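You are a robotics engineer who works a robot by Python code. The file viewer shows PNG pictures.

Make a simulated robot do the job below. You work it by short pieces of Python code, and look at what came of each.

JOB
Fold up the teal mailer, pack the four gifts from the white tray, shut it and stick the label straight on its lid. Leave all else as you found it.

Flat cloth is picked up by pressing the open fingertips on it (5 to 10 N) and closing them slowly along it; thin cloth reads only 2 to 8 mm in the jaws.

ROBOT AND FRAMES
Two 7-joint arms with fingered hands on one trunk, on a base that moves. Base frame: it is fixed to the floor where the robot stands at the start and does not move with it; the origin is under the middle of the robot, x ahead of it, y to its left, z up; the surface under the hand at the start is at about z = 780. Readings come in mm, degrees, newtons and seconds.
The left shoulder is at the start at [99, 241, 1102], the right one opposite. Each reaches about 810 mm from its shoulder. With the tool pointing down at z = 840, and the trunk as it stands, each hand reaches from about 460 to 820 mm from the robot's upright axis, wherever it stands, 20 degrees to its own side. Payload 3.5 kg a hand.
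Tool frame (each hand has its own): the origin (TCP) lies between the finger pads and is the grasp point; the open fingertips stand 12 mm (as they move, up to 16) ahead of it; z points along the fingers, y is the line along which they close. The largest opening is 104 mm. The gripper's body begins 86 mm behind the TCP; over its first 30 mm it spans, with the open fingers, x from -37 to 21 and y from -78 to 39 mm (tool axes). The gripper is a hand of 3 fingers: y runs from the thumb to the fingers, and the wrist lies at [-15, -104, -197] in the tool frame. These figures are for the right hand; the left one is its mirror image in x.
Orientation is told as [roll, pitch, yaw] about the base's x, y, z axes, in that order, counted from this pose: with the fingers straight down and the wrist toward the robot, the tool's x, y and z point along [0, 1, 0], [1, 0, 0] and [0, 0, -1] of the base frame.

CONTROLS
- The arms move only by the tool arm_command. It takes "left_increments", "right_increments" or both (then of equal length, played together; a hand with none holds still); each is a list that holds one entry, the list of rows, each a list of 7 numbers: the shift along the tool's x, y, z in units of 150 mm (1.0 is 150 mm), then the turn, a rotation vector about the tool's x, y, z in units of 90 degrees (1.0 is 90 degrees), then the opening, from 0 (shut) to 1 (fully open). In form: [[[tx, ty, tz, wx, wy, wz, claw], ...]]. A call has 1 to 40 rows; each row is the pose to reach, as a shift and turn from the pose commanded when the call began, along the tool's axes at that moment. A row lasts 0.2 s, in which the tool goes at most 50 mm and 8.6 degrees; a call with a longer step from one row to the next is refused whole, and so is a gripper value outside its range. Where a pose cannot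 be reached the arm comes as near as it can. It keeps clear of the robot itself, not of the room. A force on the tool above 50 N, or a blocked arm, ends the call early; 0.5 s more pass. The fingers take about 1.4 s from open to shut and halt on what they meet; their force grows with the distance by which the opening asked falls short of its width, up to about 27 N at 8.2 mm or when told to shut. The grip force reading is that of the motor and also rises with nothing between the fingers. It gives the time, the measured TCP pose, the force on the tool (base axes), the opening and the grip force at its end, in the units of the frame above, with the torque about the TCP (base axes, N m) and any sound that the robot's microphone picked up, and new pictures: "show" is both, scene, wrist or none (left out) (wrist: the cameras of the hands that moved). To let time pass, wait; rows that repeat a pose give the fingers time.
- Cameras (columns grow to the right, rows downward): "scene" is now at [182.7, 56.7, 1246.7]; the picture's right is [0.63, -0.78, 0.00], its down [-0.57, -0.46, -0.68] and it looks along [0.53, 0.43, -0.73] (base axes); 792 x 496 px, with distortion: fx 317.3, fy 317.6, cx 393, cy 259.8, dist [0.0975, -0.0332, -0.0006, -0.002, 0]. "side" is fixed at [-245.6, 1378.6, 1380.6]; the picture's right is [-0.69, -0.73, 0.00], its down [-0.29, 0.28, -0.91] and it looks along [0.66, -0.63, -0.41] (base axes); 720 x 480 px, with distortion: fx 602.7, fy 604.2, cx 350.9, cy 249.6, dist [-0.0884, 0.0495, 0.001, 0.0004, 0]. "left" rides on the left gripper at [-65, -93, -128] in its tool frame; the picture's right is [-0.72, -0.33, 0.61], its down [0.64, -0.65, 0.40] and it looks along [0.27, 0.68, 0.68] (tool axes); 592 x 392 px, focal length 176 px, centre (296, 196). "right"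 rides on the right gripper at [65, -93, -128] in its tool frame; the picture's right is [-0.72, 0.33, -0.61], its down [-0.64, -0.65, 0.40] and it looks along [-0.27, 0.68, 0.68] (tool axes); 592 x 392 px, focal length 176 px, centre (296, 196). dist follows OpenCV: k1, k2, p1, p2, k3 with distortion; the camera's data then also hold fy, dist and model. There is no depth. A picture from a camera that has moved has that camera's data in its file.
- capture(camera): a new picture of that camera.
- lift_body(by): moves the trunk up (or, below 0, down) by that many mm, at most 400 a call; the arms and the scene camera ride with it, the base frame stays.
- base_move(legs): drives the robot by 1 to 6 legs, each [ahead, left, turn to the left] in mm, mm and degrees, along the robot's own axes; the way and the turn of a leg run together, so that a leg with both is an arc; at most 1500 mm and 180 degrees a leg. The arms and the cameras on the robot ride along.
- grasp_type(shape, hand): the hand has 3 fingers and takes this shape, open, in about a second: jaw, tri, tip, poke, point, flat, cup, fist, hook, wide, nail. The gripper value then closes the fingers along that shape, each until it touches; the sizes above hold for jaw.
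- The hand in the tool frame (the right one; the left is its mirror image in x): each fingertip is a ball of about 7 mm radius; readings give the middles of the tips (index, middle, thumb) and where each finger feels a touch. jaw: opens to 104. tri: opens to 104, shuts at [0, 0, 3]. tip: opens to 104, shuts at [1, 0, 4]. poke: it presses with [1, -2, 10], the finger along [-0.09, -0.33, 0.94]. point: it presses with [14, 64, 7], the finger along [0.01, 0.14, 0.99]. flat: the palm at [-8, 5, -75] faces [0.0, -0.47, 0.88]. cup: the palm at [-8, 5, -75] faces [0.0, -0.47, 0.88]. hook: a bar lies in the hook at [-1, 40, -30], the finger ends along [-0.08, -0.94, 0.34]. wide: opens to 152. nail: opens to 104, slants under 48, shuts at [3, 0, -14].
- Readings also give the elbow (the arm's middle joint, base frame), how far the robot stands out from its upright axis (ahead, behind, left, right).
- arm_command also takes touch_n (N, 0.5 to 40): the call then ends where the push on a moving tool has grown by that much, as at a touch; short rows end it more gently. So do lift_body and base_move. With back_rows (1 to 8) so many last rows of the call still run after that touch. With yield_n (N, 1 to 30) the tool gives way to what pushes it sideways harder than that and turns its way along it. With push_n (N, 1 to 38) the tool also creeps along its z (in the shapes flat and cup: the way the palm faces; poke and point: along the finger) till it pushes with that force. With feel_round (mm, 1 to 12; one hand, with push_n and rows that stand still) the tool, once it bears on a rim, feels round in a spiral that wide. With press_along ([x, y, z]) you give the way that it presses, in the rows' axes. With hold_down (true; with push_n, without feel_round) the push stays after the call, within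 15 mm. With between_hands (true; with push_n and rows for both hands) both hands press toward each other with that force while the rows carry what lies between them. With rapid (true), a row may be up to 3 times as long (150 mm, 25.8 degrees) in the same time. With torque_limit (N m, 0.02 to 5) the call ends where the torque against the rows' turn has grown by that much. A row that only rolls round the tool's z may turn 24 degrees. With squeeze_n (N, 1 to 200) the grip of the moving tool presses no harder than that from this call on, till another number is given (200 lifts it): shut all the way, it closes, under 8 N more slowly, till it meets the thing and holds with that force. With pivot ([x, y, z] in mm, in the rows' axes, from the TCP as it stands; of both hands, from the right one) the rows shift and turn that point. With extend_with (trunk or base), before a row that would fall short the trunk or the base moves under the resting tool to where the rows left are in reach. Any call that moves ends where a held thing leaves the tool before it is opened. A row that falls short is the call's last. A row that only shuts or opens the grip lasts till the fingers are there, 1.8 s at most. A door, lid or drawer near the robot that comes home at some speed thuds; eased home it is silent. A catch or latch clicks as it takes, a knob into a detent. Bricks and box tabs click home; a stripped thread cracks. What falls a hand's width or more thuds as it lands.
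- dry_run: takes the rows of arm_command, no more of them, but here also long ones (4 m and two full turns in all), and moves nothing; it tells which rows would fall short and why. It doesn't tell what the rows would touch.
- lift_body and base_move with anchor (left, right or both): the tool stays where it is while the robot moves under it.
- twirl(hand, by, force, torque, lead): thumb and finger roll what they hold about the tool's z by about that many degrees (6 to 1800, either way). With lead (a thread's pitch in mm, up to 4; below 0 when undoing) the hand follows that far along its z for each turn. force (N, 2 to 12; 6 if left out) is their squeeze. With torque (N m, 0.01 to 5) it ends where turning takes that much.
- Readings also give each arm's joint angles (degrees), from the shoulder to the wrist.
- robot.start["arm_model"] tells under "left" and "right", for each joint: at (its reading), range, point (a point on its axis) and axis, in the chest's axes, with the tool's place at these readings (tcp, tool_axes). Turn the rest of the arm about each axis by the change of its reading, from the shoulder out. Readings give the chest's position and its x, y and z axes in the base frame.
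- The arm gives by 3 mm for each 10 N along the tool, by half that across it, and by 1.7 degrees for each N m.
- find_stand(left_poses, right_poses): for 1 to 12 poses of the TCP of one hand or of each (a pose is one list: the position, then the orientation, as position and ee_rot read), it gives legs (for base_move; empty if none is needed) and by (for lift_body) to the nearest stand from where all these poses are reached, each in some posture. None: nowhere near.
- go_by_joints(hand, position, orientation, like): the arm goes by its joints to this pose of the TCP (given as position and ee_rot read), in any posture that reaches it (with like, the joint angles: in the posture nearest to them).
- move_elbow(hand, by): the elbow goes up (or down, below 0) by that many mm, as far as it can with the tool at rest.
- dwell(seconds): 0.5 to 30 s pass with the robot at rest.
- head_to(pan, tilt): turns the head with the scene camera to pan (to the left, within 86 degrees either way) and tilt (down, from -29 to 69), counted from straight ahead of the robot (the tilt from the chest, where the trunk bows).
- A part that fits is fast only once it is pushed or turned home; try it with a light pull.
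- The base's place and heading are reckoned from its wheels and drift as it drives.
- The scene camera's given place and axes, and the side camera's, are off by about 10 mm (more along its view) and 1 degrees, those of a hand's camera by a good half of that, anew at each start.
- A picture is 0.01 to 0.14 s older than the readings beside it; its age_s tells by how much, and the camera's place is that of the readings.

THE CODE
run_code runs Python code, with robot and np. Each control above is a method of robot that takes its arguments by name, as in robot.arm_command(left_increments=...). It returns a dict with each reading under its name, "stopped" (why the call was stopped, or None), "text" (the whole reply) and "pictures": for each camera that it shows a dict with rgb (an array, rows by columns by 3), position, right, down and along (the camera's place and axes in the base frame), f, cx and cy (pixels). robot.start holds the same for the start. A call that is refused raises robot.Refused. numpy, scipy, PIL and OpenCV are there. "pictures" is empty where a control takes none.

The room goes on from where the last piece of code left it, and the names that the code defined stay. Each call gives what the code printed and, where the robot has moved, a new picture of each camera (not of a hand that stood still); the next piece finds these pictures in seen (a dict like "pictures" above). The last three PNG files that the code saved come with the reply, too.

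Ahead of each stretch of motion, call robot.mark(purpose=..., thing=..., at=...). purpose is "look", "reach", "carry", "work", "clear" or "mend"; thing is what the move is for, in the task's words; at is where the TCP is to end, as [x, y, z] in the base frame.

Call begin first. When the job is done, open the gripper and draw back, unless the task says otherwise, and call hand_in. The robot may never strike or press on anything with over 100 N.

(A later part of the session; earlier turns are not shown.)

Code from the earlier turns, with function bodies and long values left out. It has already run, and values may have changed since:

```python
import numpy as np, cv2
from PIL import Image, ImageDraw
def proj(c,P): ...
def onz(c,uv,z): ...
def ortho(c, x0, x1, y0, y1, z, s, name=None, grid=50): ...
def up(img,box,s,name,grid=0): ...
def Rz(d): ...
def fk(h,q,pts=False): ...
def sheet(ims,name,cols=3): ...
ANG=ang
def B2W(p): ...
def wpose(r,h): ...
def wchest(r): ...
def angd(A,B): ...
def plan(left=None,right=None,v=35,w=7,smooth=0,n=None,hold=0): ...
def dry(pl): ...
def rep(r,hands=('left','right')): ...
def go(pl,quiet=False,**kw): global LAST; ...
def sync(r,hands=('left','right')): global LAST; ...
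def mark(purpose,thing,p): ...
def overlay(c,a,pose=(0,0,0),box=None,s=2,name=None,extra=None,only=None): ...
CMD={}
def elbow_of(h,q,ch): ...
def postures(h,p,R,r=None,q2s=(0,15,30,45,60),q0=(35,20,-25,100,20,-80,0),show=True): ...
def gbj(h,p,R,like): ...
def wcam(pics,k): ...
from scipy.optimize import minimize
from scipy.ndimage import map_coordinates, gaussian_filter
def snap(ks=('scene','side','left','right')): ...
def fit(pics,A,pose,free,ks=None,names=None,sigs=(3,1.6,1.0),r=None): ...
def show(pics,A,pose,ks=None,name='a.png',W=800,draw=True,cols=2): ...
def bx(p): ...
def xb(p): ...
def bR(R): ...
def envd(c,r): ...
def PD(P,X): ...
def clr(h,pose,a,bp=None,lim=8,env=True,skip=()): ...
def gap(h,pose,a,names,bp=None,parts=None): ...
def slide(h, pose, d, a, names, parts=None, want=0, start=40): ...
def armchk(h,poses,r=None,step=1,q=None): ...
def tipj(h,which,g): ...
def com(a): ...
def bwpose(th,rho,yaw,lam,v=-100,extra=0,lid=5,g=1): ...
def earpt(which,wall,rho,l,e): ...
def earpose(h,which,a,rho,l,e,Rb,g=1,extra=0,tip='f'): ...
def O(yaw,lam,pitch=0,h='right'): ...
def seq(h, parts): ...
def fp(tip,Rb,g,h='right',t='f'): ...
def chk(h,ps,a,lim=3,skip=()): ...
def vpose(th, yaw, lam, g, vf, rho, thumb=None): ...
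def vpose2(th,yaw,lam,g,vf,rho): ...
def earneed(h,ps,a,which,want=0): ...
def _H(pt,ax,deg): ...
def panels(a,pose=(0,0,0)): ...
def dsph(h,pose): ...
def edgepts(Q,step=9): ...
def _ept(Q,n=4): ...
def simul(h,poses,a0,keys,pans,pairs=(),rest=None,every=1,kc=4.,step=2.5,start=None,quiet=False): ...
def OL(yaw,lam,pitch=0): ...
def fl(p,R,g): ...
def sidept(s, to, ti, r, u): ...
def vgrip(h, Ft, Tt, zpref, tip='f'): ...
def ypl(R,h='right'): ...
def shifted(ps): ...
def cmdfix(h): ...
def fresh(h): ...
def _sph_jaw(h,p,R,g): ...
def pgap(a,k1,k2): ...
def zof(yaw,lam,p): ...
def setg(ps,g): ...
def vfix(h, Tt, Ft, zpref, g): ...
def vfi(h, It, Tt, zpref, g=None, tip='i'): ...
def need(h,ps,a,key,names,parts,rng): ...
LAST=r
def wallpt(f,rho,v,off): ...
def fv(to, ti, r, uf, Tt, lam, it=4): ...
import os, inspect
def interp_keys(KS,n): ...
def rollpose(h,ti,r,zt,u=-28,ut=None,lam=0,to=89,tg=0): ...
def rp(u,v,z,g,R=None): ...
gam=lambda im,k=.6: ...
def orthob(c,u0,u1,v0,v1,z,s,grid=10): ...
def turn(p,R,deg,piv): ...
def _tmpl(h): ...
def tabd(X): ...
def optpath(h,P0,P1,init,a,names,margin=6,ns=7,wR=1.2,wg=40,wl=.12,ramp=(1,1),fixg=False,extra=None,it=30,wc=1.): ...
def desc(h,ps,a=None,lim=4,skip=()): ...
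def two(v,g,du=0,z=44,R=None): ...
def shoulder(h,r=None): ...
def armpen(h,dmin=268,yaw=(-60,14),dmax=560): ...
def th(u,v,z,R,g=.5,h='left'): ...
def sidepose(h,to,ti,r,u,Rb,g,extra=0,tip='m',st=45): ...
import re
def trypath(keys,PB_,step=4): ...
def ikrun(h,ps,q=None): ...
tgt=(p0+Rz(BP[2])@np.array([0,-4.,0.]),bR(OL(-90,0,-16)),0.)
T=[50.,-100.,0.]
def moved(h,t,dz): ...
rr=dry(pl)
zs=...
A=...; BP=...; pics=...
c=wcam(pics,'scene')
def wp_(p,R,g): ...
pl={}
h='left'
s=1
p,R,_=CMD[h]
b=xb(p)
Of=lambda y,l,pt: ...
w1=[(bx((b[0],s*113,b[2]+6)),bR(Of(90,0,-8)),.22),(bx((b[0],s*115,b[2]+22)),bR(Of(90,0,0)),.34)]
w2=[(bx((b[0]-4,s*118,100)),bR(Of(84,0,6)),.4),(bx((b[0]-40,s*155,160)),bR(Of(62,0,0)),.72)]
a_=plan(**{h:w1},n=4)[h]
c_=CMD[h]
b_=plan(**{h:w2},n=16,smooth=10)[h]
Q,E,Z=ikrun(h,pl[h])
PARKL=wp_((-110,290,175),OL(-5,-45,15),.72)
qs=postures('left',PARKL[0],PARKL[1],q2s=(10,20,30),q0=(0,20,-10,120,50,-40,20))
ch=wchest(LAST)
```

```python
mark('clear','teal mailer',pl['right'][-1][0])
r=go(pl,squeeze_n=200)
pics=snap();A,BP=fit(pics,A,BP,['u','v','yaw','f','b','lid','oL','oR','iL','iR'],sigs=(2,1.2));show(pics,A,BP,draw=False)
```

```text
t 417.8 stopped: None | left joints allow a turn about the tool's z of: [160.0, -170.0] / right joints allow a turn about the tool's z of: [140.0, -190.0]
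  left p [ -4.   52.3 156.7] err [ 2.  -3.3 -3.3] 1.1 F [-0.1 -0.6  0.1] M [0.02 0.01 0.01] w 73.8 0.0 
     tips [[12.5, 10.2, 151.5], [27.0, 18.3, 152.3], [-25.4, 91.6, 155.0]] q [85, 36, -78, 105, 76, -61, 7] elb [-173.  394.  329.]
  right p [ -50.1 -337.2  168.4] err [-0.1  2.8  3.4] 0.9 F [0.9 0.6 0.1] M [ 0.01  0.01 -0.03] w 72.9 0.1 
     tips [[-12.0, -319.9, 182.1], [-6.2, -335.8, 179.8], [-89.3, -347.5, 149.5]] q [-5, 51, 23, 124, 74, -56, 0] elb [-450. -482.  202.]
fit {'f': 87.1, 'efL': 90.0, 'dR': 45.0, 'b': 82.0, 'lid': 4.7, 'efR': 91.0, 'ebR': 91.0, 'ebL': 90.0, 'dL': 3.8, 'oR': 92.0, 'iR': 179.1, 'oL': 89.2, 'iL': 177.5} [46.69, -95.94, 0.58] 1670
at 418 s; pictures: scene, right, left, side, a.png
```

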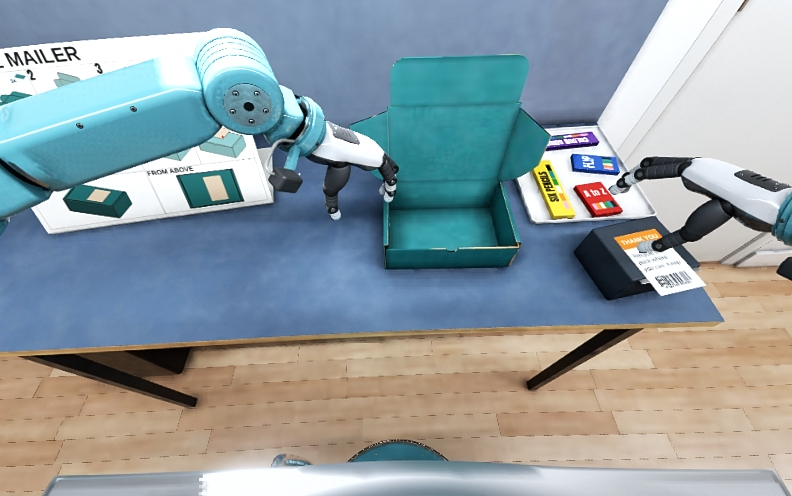

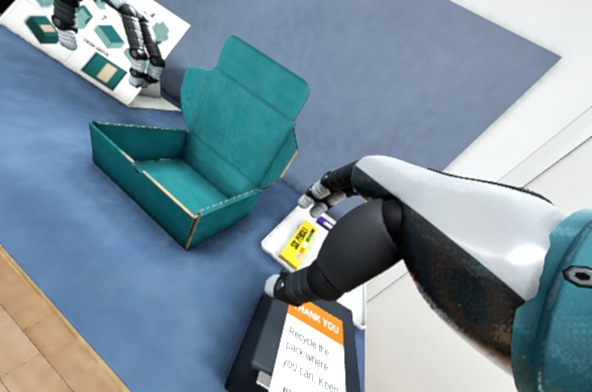

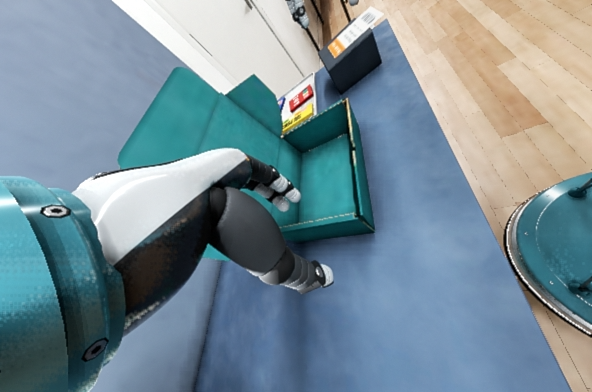

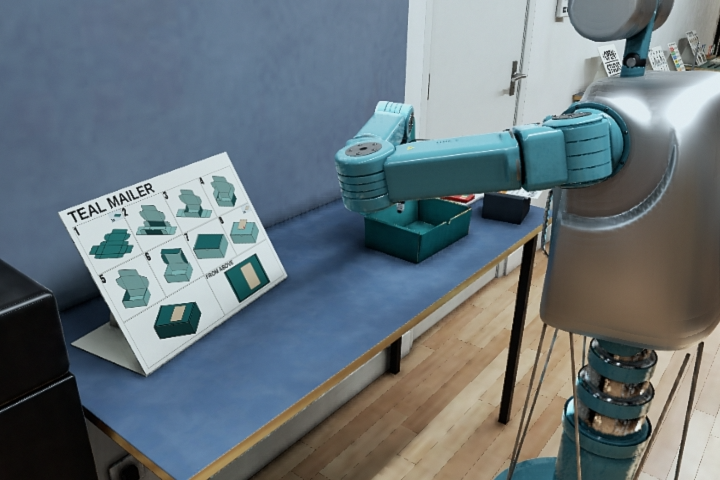

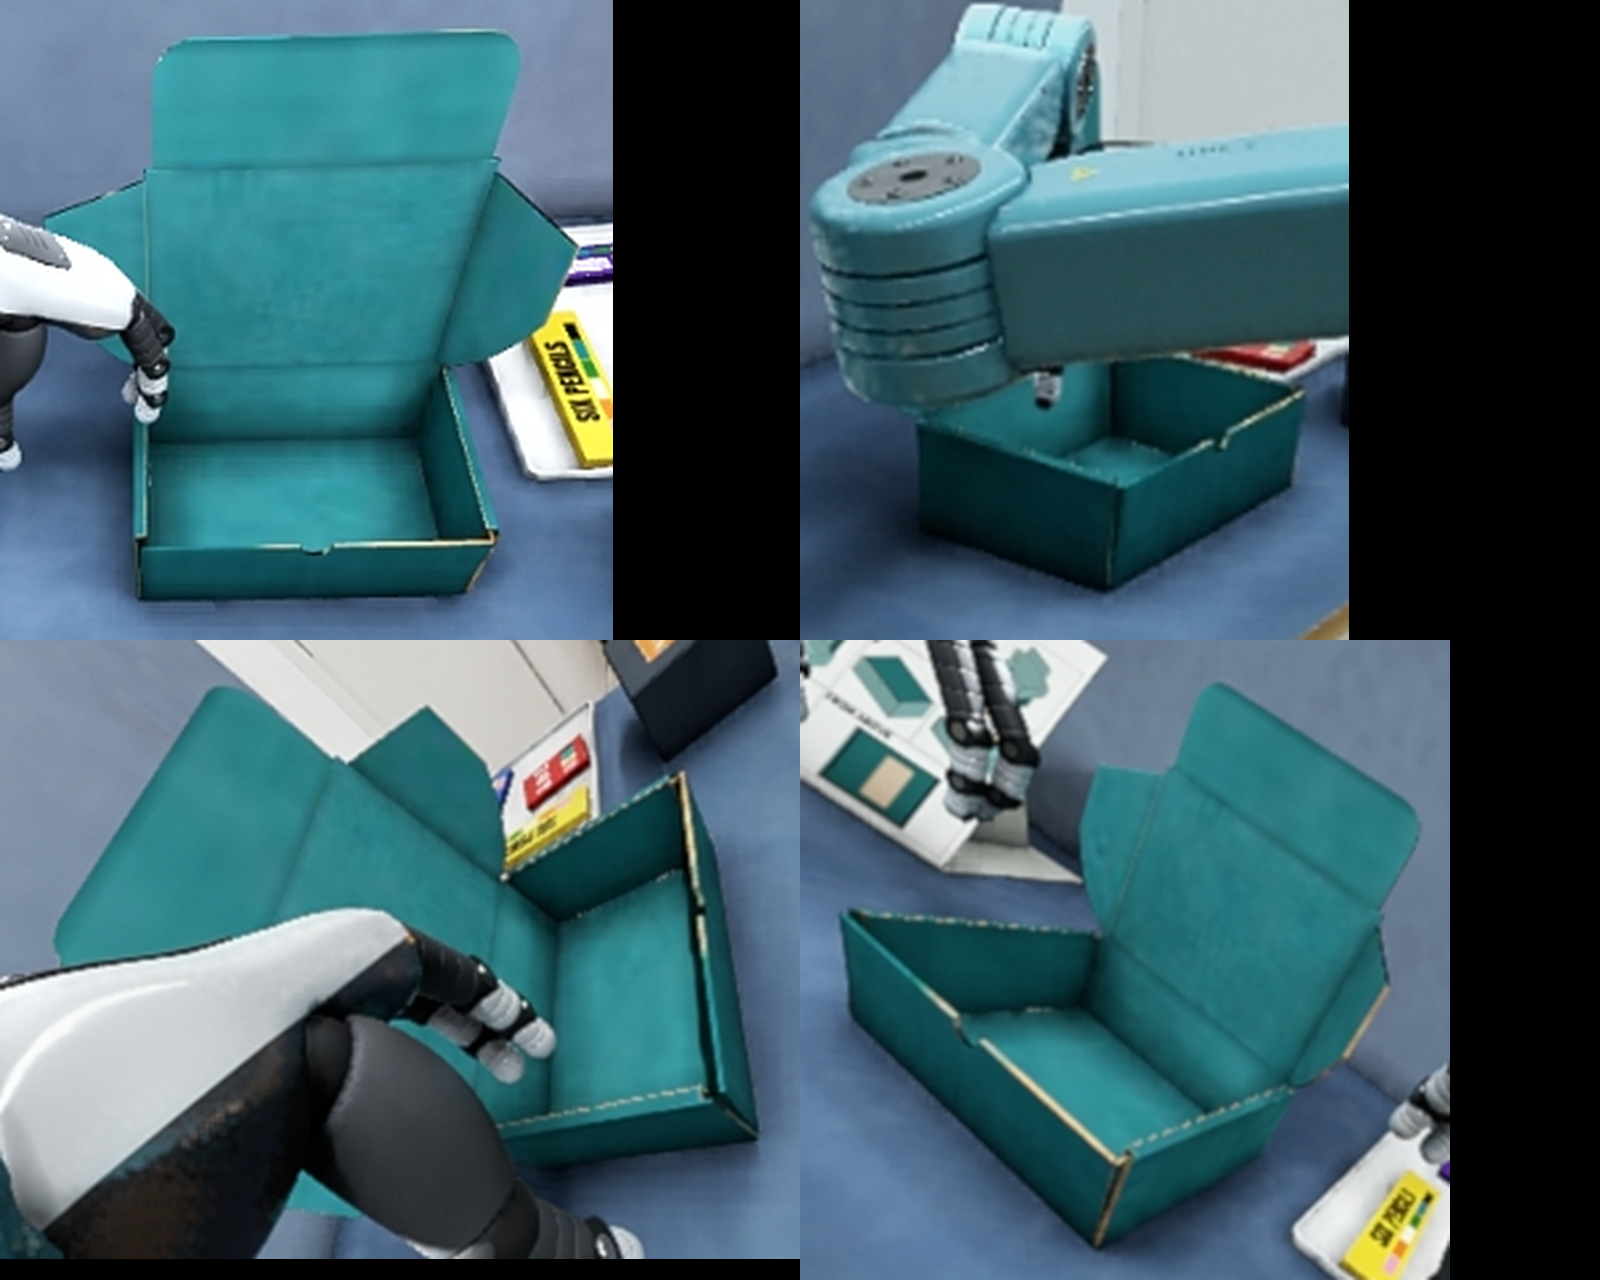

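```python
A.update(oR=90,oL=90,iR=180,iL=180)
G0={k:wcam(pics,k) for k in pics}
mark('clear','teal mailer',PARKL[0])
r=gbj('left',PARKL[0],PARKL[1],qs[1])
pics=snap();G1={k:wcam(pics,k) for k in pics}
A,BP=fit(pics,A,BP,['u','v','yaw','f','b','lid','dL','dR','tuck'],sigs=(2,1.2))
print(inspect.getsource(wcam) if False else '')
c=G1['scene']
ortho(c,60,400,-600,-250,15,3,'d.png',grid=20)
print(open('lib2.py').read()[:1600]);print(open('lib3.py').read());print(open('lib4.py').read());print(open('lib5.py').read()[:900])
```

```text
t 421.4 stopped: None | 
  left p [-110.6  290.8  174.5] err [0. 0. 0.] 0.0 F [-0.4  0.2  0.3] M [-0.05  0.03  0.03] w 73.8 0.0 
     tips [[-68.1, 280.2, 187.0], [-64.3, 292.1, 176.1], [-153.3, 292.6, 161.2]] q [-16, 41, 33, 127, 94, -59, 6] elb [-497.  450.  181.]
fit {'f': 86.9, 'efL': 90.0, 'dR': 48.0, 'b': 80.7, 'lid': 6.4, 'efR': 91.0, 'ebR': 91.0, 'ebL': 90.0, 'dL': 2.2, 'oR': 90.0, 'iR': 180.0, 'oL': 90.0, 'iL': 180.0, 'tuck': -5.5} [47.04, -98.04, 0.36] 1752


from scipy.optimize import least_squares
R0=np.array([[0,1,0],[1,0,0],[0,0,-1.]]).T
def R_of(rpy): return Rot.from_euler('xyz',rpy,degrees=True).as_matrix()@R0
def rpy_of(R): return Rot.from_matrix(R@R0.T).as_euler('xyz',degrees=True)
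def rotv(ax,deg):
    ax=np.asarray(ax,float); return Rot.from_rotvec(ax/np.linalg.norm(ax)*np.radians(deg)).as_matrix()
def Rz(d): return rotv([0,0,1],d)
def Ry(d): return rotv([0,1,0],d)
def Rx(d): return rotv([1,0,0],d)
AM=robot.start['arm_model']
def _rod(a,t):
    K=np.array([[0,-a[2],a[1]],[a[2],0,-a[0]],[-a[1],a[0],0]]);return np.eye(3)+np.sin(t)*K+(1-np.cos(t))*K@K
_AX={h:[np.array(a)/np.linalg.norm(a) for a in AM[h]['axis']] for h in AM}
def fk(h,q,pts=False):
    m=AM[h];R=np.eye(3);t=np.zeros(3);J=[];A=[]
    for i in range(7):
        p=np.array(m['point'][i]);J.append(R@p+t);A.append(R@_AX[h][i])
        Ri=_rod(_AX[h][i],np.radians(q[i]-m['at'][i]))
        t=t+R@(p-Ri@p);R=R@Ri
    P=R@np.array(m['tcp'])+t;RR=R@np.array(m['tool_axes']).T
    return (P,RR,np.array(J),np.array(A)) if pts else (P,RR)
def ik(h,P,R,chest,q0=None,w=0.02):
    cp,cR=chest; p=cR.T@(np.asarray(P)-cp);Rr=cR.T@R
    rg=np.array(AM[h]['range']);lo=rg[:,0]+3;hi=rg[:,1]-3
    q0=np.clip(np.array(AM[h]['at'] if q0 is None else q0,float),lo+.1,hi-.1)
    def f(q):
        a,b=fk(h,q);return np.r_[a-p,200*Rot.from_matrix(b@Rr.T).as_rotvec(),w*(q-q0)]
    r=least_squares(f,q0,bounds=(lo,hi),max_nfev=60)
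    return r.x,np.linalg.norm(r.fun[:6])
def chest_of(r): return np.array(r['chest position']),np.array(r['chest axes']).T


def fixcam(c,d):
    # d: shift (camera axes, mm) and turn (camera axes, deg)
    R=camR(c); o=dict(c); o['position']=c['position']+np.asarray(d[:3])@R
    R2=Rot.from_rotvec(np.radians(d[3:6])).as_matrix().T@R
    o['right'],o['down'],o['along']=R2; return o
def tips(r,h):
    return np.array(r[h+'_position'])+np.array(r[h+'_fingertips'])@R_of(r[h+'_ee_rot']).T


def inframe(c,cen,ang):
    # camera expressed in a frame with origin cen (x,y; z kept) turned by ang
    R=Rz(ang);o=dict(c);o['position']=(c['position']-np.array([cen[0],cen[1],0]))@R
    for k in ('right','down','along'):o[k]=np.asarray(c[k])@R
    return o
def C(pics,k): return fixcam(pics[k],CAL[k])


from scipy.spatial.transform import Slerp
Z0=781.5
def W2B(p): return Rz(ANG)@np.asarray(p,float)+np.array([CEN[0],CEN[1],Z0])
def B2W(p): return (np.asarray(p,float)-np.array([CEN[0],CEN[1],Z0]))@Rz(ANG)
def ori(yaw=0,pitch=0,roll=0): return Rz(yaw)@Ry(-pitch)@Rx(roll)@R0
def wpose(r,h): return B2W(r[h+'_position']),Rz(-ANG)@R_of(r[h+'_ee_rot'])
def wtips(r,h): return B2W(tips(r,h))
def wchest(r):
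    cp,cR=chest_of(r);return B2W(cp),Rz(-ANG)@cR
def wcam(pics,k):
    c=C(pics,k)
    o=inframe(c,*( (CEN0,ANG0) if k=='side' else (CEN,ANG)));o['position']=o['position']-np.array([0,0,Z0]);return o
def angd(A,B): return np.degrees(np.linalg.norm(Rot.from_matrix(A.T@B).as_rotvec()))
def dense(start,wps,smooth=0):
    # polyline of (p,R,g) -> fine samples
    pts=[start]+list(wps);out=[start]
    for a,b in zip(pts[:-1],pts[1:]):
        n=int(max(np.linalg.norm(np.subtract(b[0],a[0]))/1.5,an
at 421 s; pictures: scene, left, side, d.png
```

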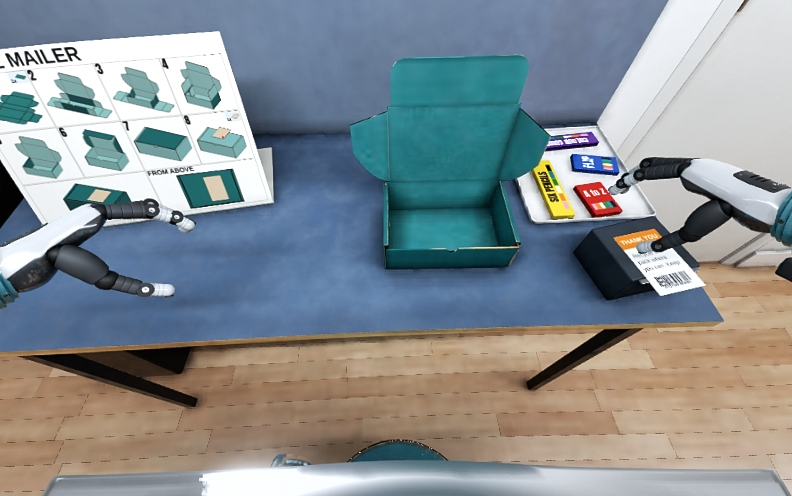

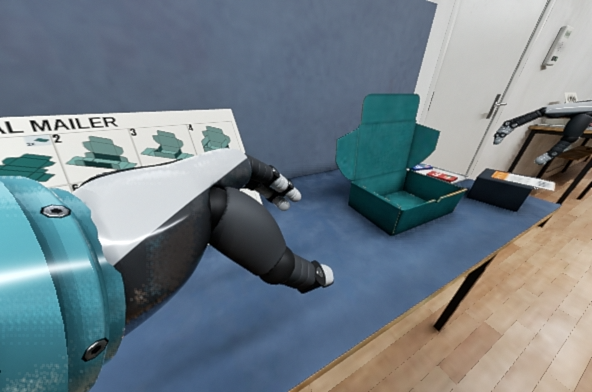

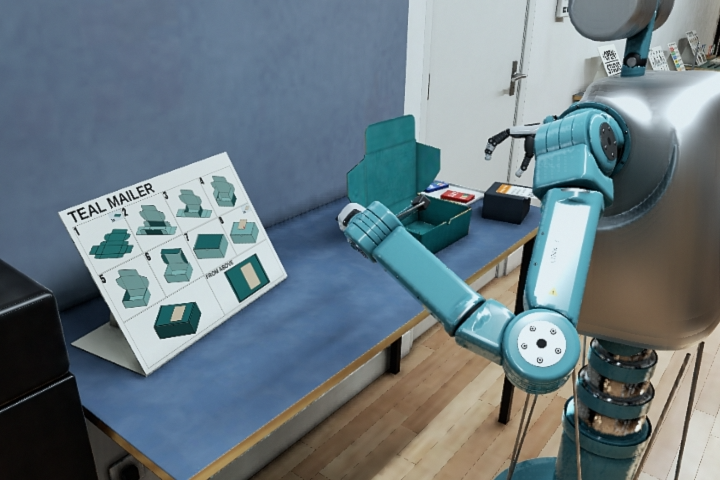

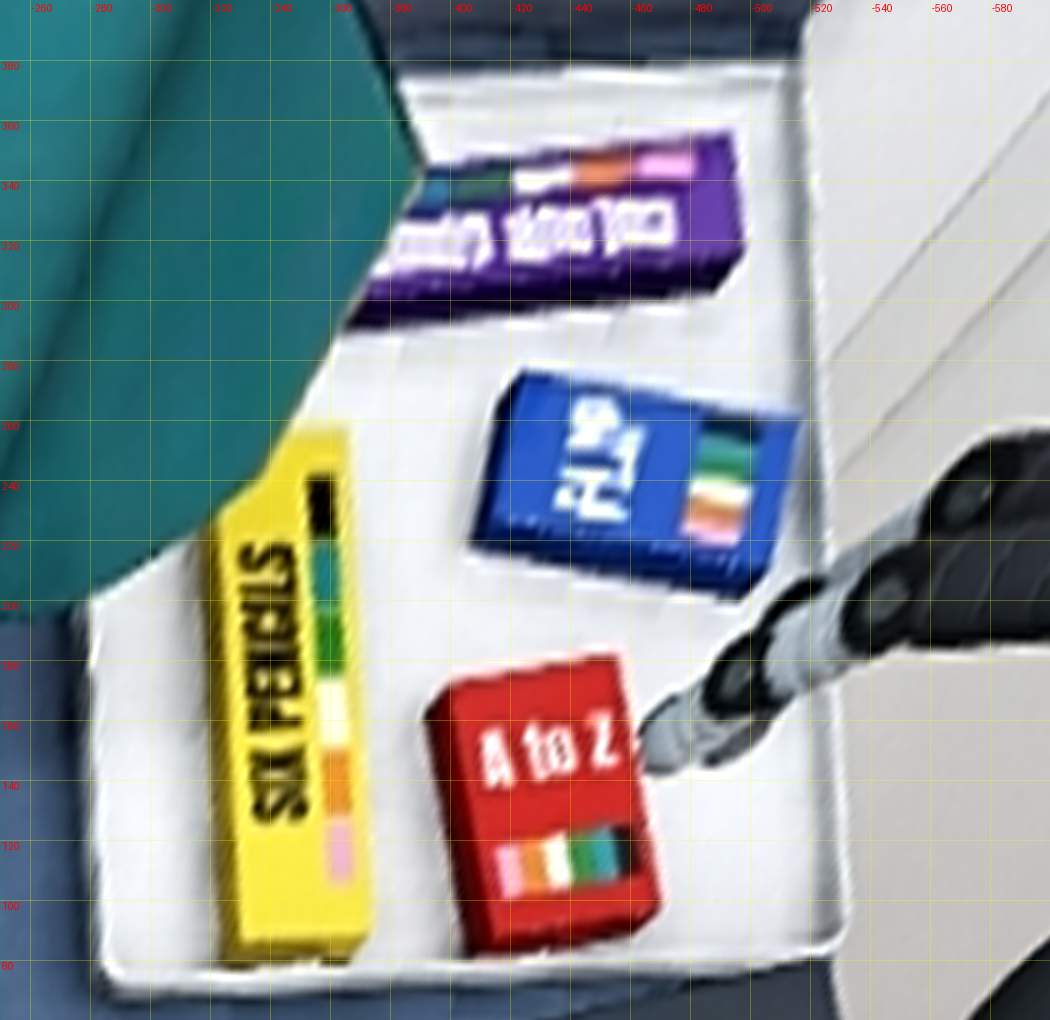

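```python
mark('reach','the four gifts',wpose(LAST,'right')[0]+[106,-171,0])
r=robot.base_move(legs=[[104,-172,0]])
sync(r);rep(r)
print(r['robot x, y, heading'])
pics=snap()
A2,BP2=fit({k:pics[k] for k in('scene','left','right')},A,BP,['u','v','yaw'],sigs=(4,2,1.2));print(BP)
show(pics,A,BP2)
```

```text
t 423.3 stopped: None | 
  left p [ -7.3 118.4 175.6] err [0. 0. 0.] 0.0 F [ 0.1  0.1 -0.1] M [ 0.03  0.01 -0.01] w 73.8 0.1 
     tips [[35.2, 107.8, 188.1], [39.0, 119.7, 177.2], [-50.0, 120.2, 162.3]] q [-16, 41, 33, 127, 94, -59, 6] elb [-390.  279.  180.]
  right p [  54.9 -509.3  166.7] err [0. 0. 0.] 0.0 F [0.1 0.1 0.5] M [-0.02  0.   -0.03] w 72.9 0.0 
     tips [[93.0, -491.8, 180.4], [98.8, -507.7, 178.1], [15.8, -519.7, 147.8]] q [-5, 51, 23, 124, 74, -55, -1] elb [-346. -653.  204.]
[202.1, 161.0, 5.8]
fit {'f': 86.9, 'efL': 90.0, 'dR': 48.0, 'b': 80.7, 'lid': 6.4, 'efR': 91.0, 'ebR': 91.0, 'ebL': 90.0, 'dL': 2.2, 'oR': 90.0, 'iR': 180.0, 'oL': 90.0, 'iL': 180.0, 'tuck': -5.5} [48.81, -97.08, 0.19] 1280
[47.04, -98.04, 0.36]
at 423 s; pictures: scene, right, left, side, a.png
```

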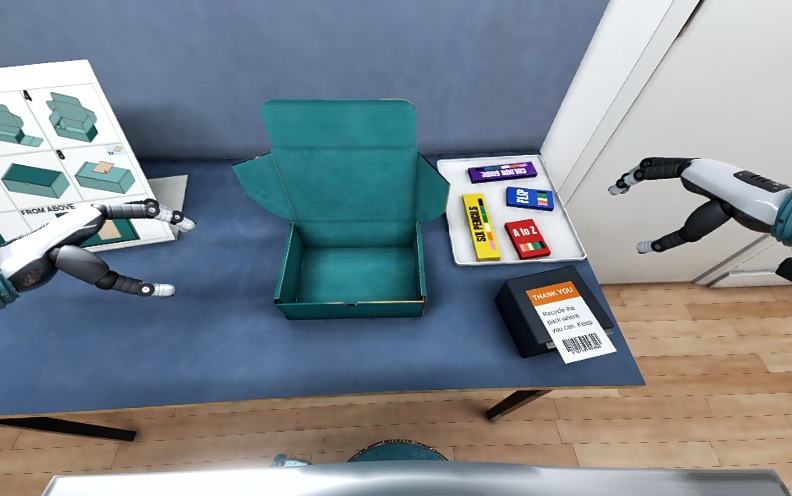

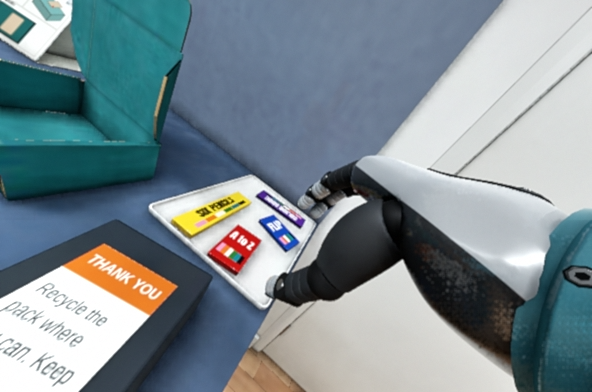

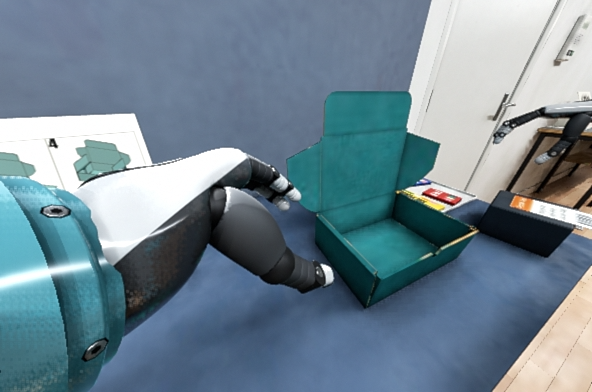

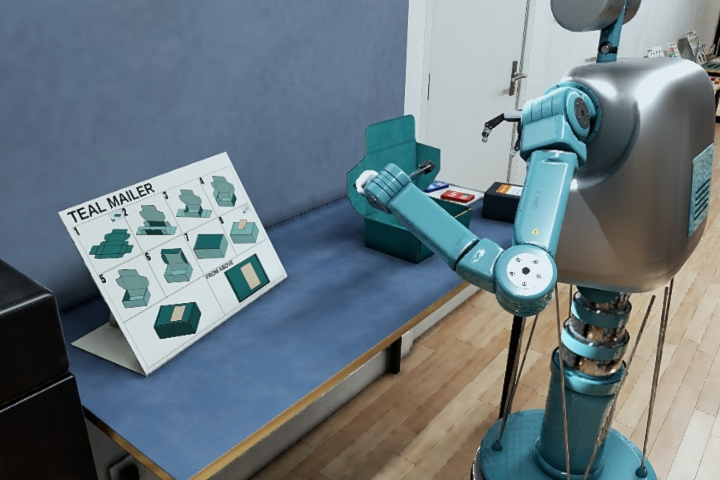

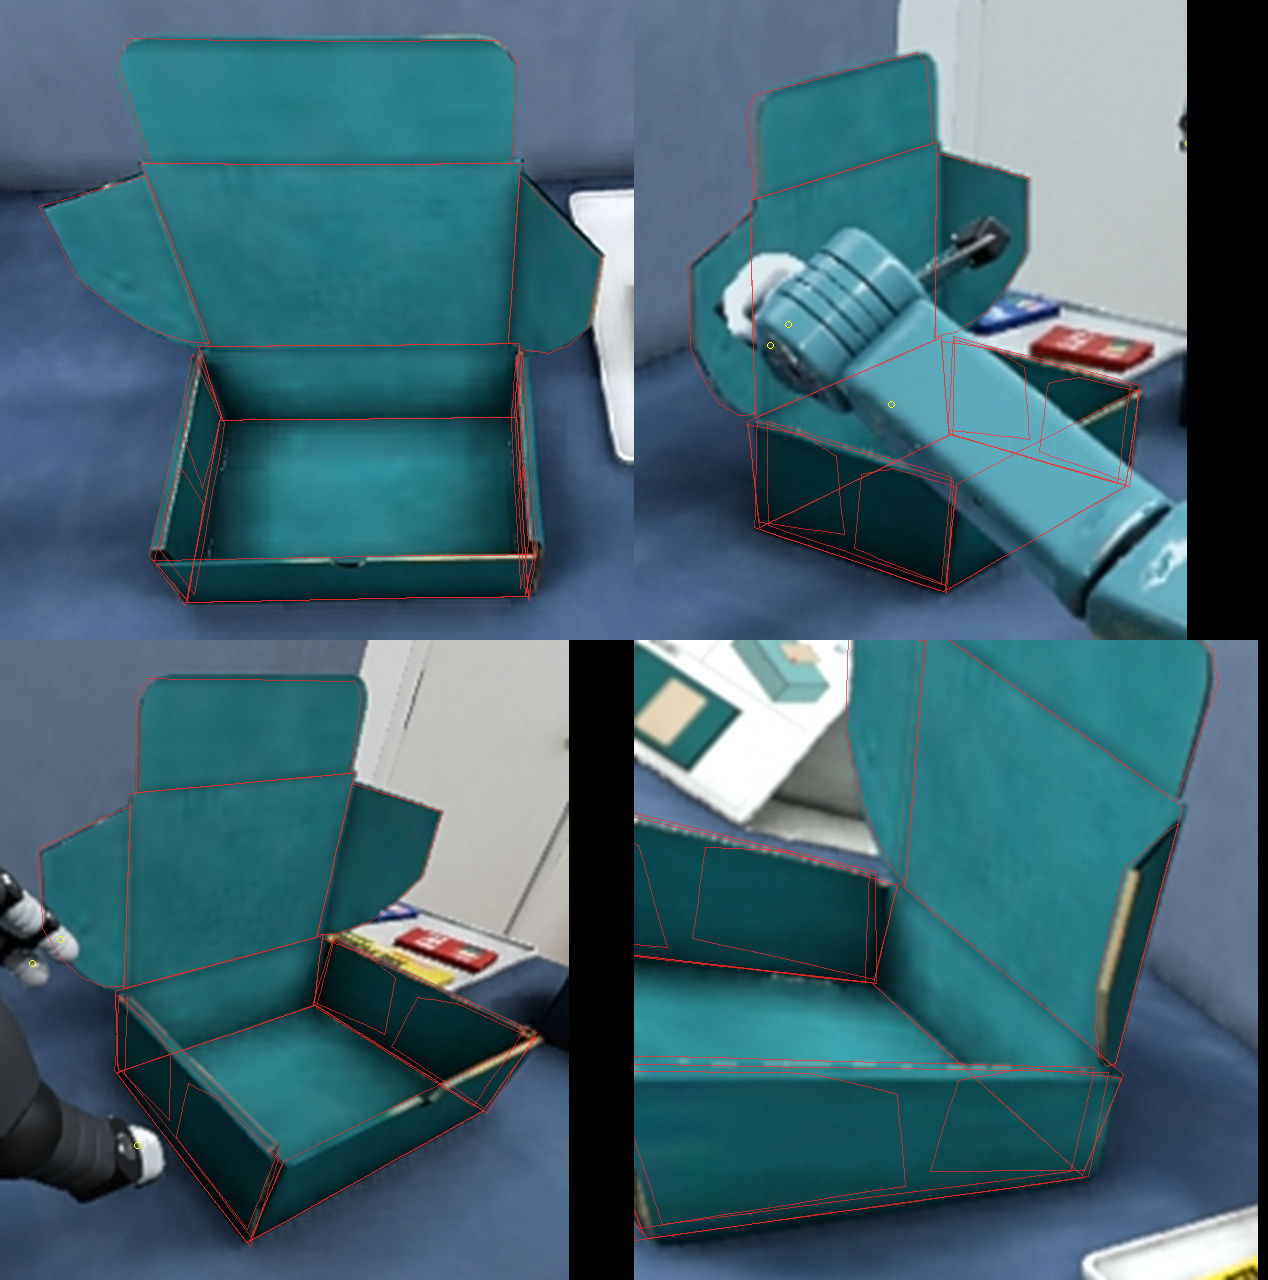

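```python
BP=[48.,-97.5,.25]
G2={k:wcam(pics,k) for k in pics}
def cub(x):
    u,v,yaw,L,Wd,zt,zb=x;R=Rz(yaw);c=np.array([u,v,0])
    T_=np.array([c+R@np.array([a*L/2,b*Wd/2,zt]) for a,b in((1,1),(-1,1),(-1,-1),(1,-1))]);B_=T_.copy();B_[:,2]=zb;return T_,B_
def cub_edges(x,cp):
    T_,B_=cub(x);E=[(T_[i],T_[(i+1)%4]) for i in range(4)];cen=T_.mean(0);vis=[]
    for i in range(4):
        m=(T_[i]+T_[(i+1)%4])/2;vis.append((m-cen)[:2]@(cp-m)[:2]>0)
        if vis[-1]:E.append((B_[i],B_[(i+1)%4]))
    for i in range(4):
        if vis[i]!=vis[i-1]:E.append((T_[i],B_[i]))
    return E
def cgr(rgb,sig):
    f=rgb.astype(float)/255
    return [(gaussian_filter(f[...,i],sig,order=(0,1))*sig,gaussian_filter(f[...,i],sig,order=(1,0))*sig) for i in range(3)]
def fitcub(x,cams,free=range(7),sigs=(1.5,.8)):
    x=np.array(x,float);free=list(free)
    for sig in sigs:
        Gs=[cgr(c['rgb'],sig) for c in cams]
        def f(y):
            xx=x.copy();xx[free]=y;s=0
            for c,G in zip(cams,Gs):
                E=cub_edges(xx,c['position']);E0=cub_edges(x,c['position'])
                if len(E)!=len(E0):E0=E
                for (a,b),(a0,b0) in zip(E,E0):
                    n=max(int(np.linalg.norm(b0-a0)/5),2);P=a+(b-a)*np.linspace(.12,.88,n)[:,None];uv=proj(c,P);t=uv[-1]-uv[0];t/=np.linalg.norm(t)+1e-9;co=[uv[:,1],uv[:,0]]
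                    e=sum((map_coordinates(gx,co,order=1)*-t[1]+map_coordinates(gy,co,order=1)*t[0])**2 for gx,gy in G);s+=np.sqrt(np.sqrt(e)).sum()
            return -s
        y=x[free];n=len(y);x[free]=minimize(f,y,method='Nelder-Mead',options=dict(initial_simplex=np.vstack([y,y+np.eye(n)*sig*1.2]),xatol=.1,fatol=.01,maxfev=1500)).x
    return x
def drawcubs(c,X,box,s):
    I=overlay(c,None,box=box,s=s);D=ImageDraw.Draw(I,'RGBA')
    for x in X:
        for a,b in cub_edges(x,c['position']):
            uv=(proj(c,np.array([a,b]))-np.array(box[:2])+.5)*s;D.line([tuple(p) for p in uv],fill=(0,255,0,200))
    return I
GF={'yellow':[172,-348,2,168,44,15,3],'red':[136,-435,10,82,57,15,3],'blue':[245,-463,80,93,51,15,3],'purple':[330,-420,96,152,38,15,3]}
cams=[G2['scene'],G2['right']]
for k in GF: GF[k]=fitcub(GF[k],cams+([G1['scene']] if k in('red','blue') else []));print(k,np.round(GF[k],1))
sheet([drawcubs(G2['scene'],GF.values(),(435,145,595,275),5.5),drawcubs(G2['right'],GF.values(),(150,170,320,310),5.1)],'d.png',2)
```

```text
yellow [ 174.2 -349.3    3.1  169.5   44.1   14.     1.5]
red [ 136.7 -435.9    9.9   87.    56.8   13.8    3.1]
blue [ 248.1 -467.6   78.7   94.3   49.7   12.6    2. ]
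purple [ 330.5 -422.7   96.8  148.    38.1   15.7    3.2]
at 423 s; pictures: d.png
```

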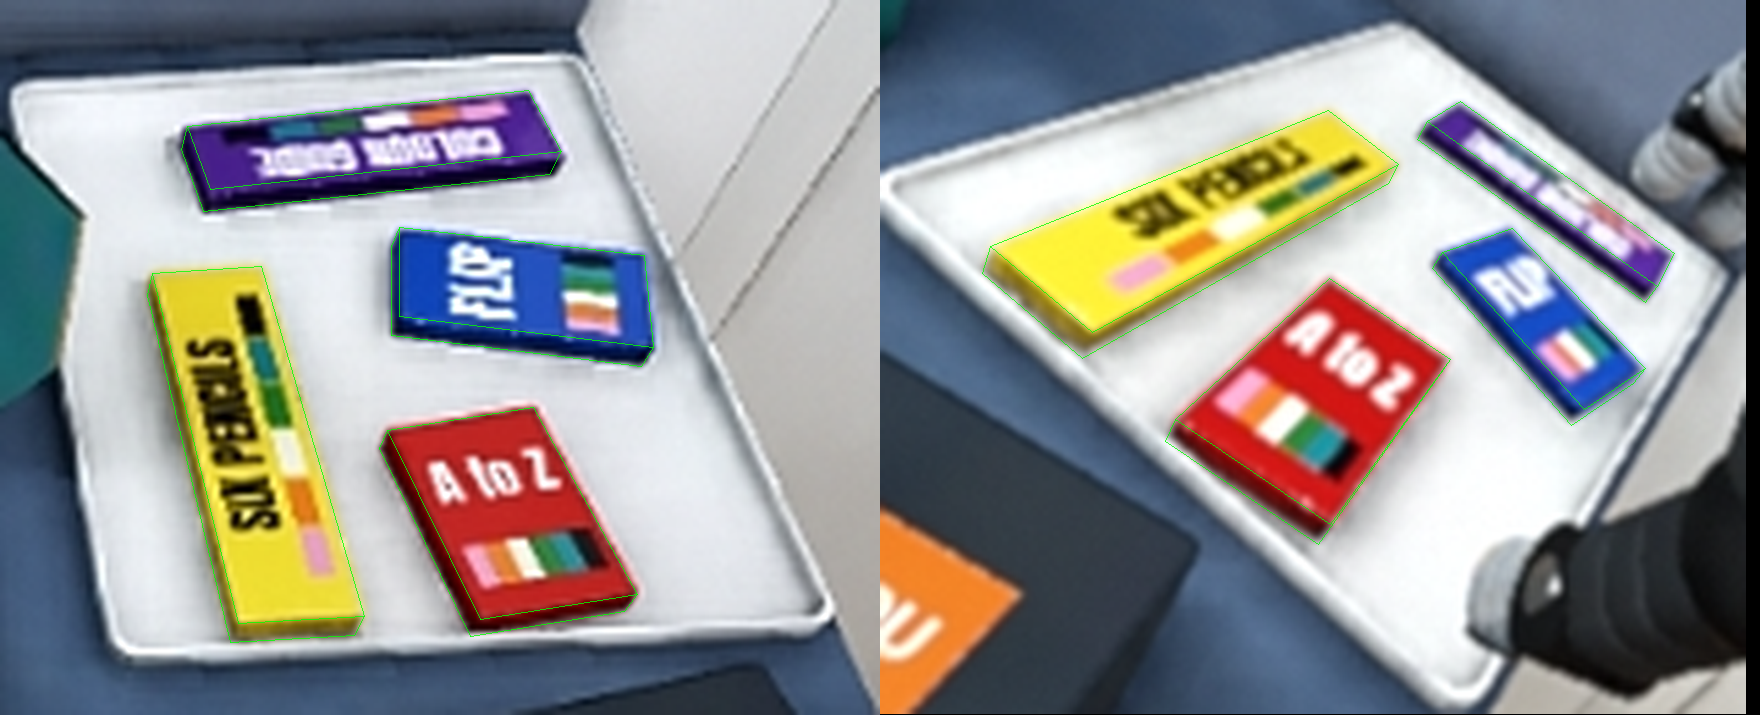

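```python
up(gam(G2['scene']['rgb'],.8),(420,60,660,400),4,'c.png',grid=20)
up(gam(G2['right']['rgb'],.8),(0,0,520,392),2.8,'d.png',grid=20)
up(gam(G0['right']['rgb'],.8),(180,0,592,392),3,'b.png',grid=20)
```

```text
at 423 s; pictures: c.png, d.png, b.png
```

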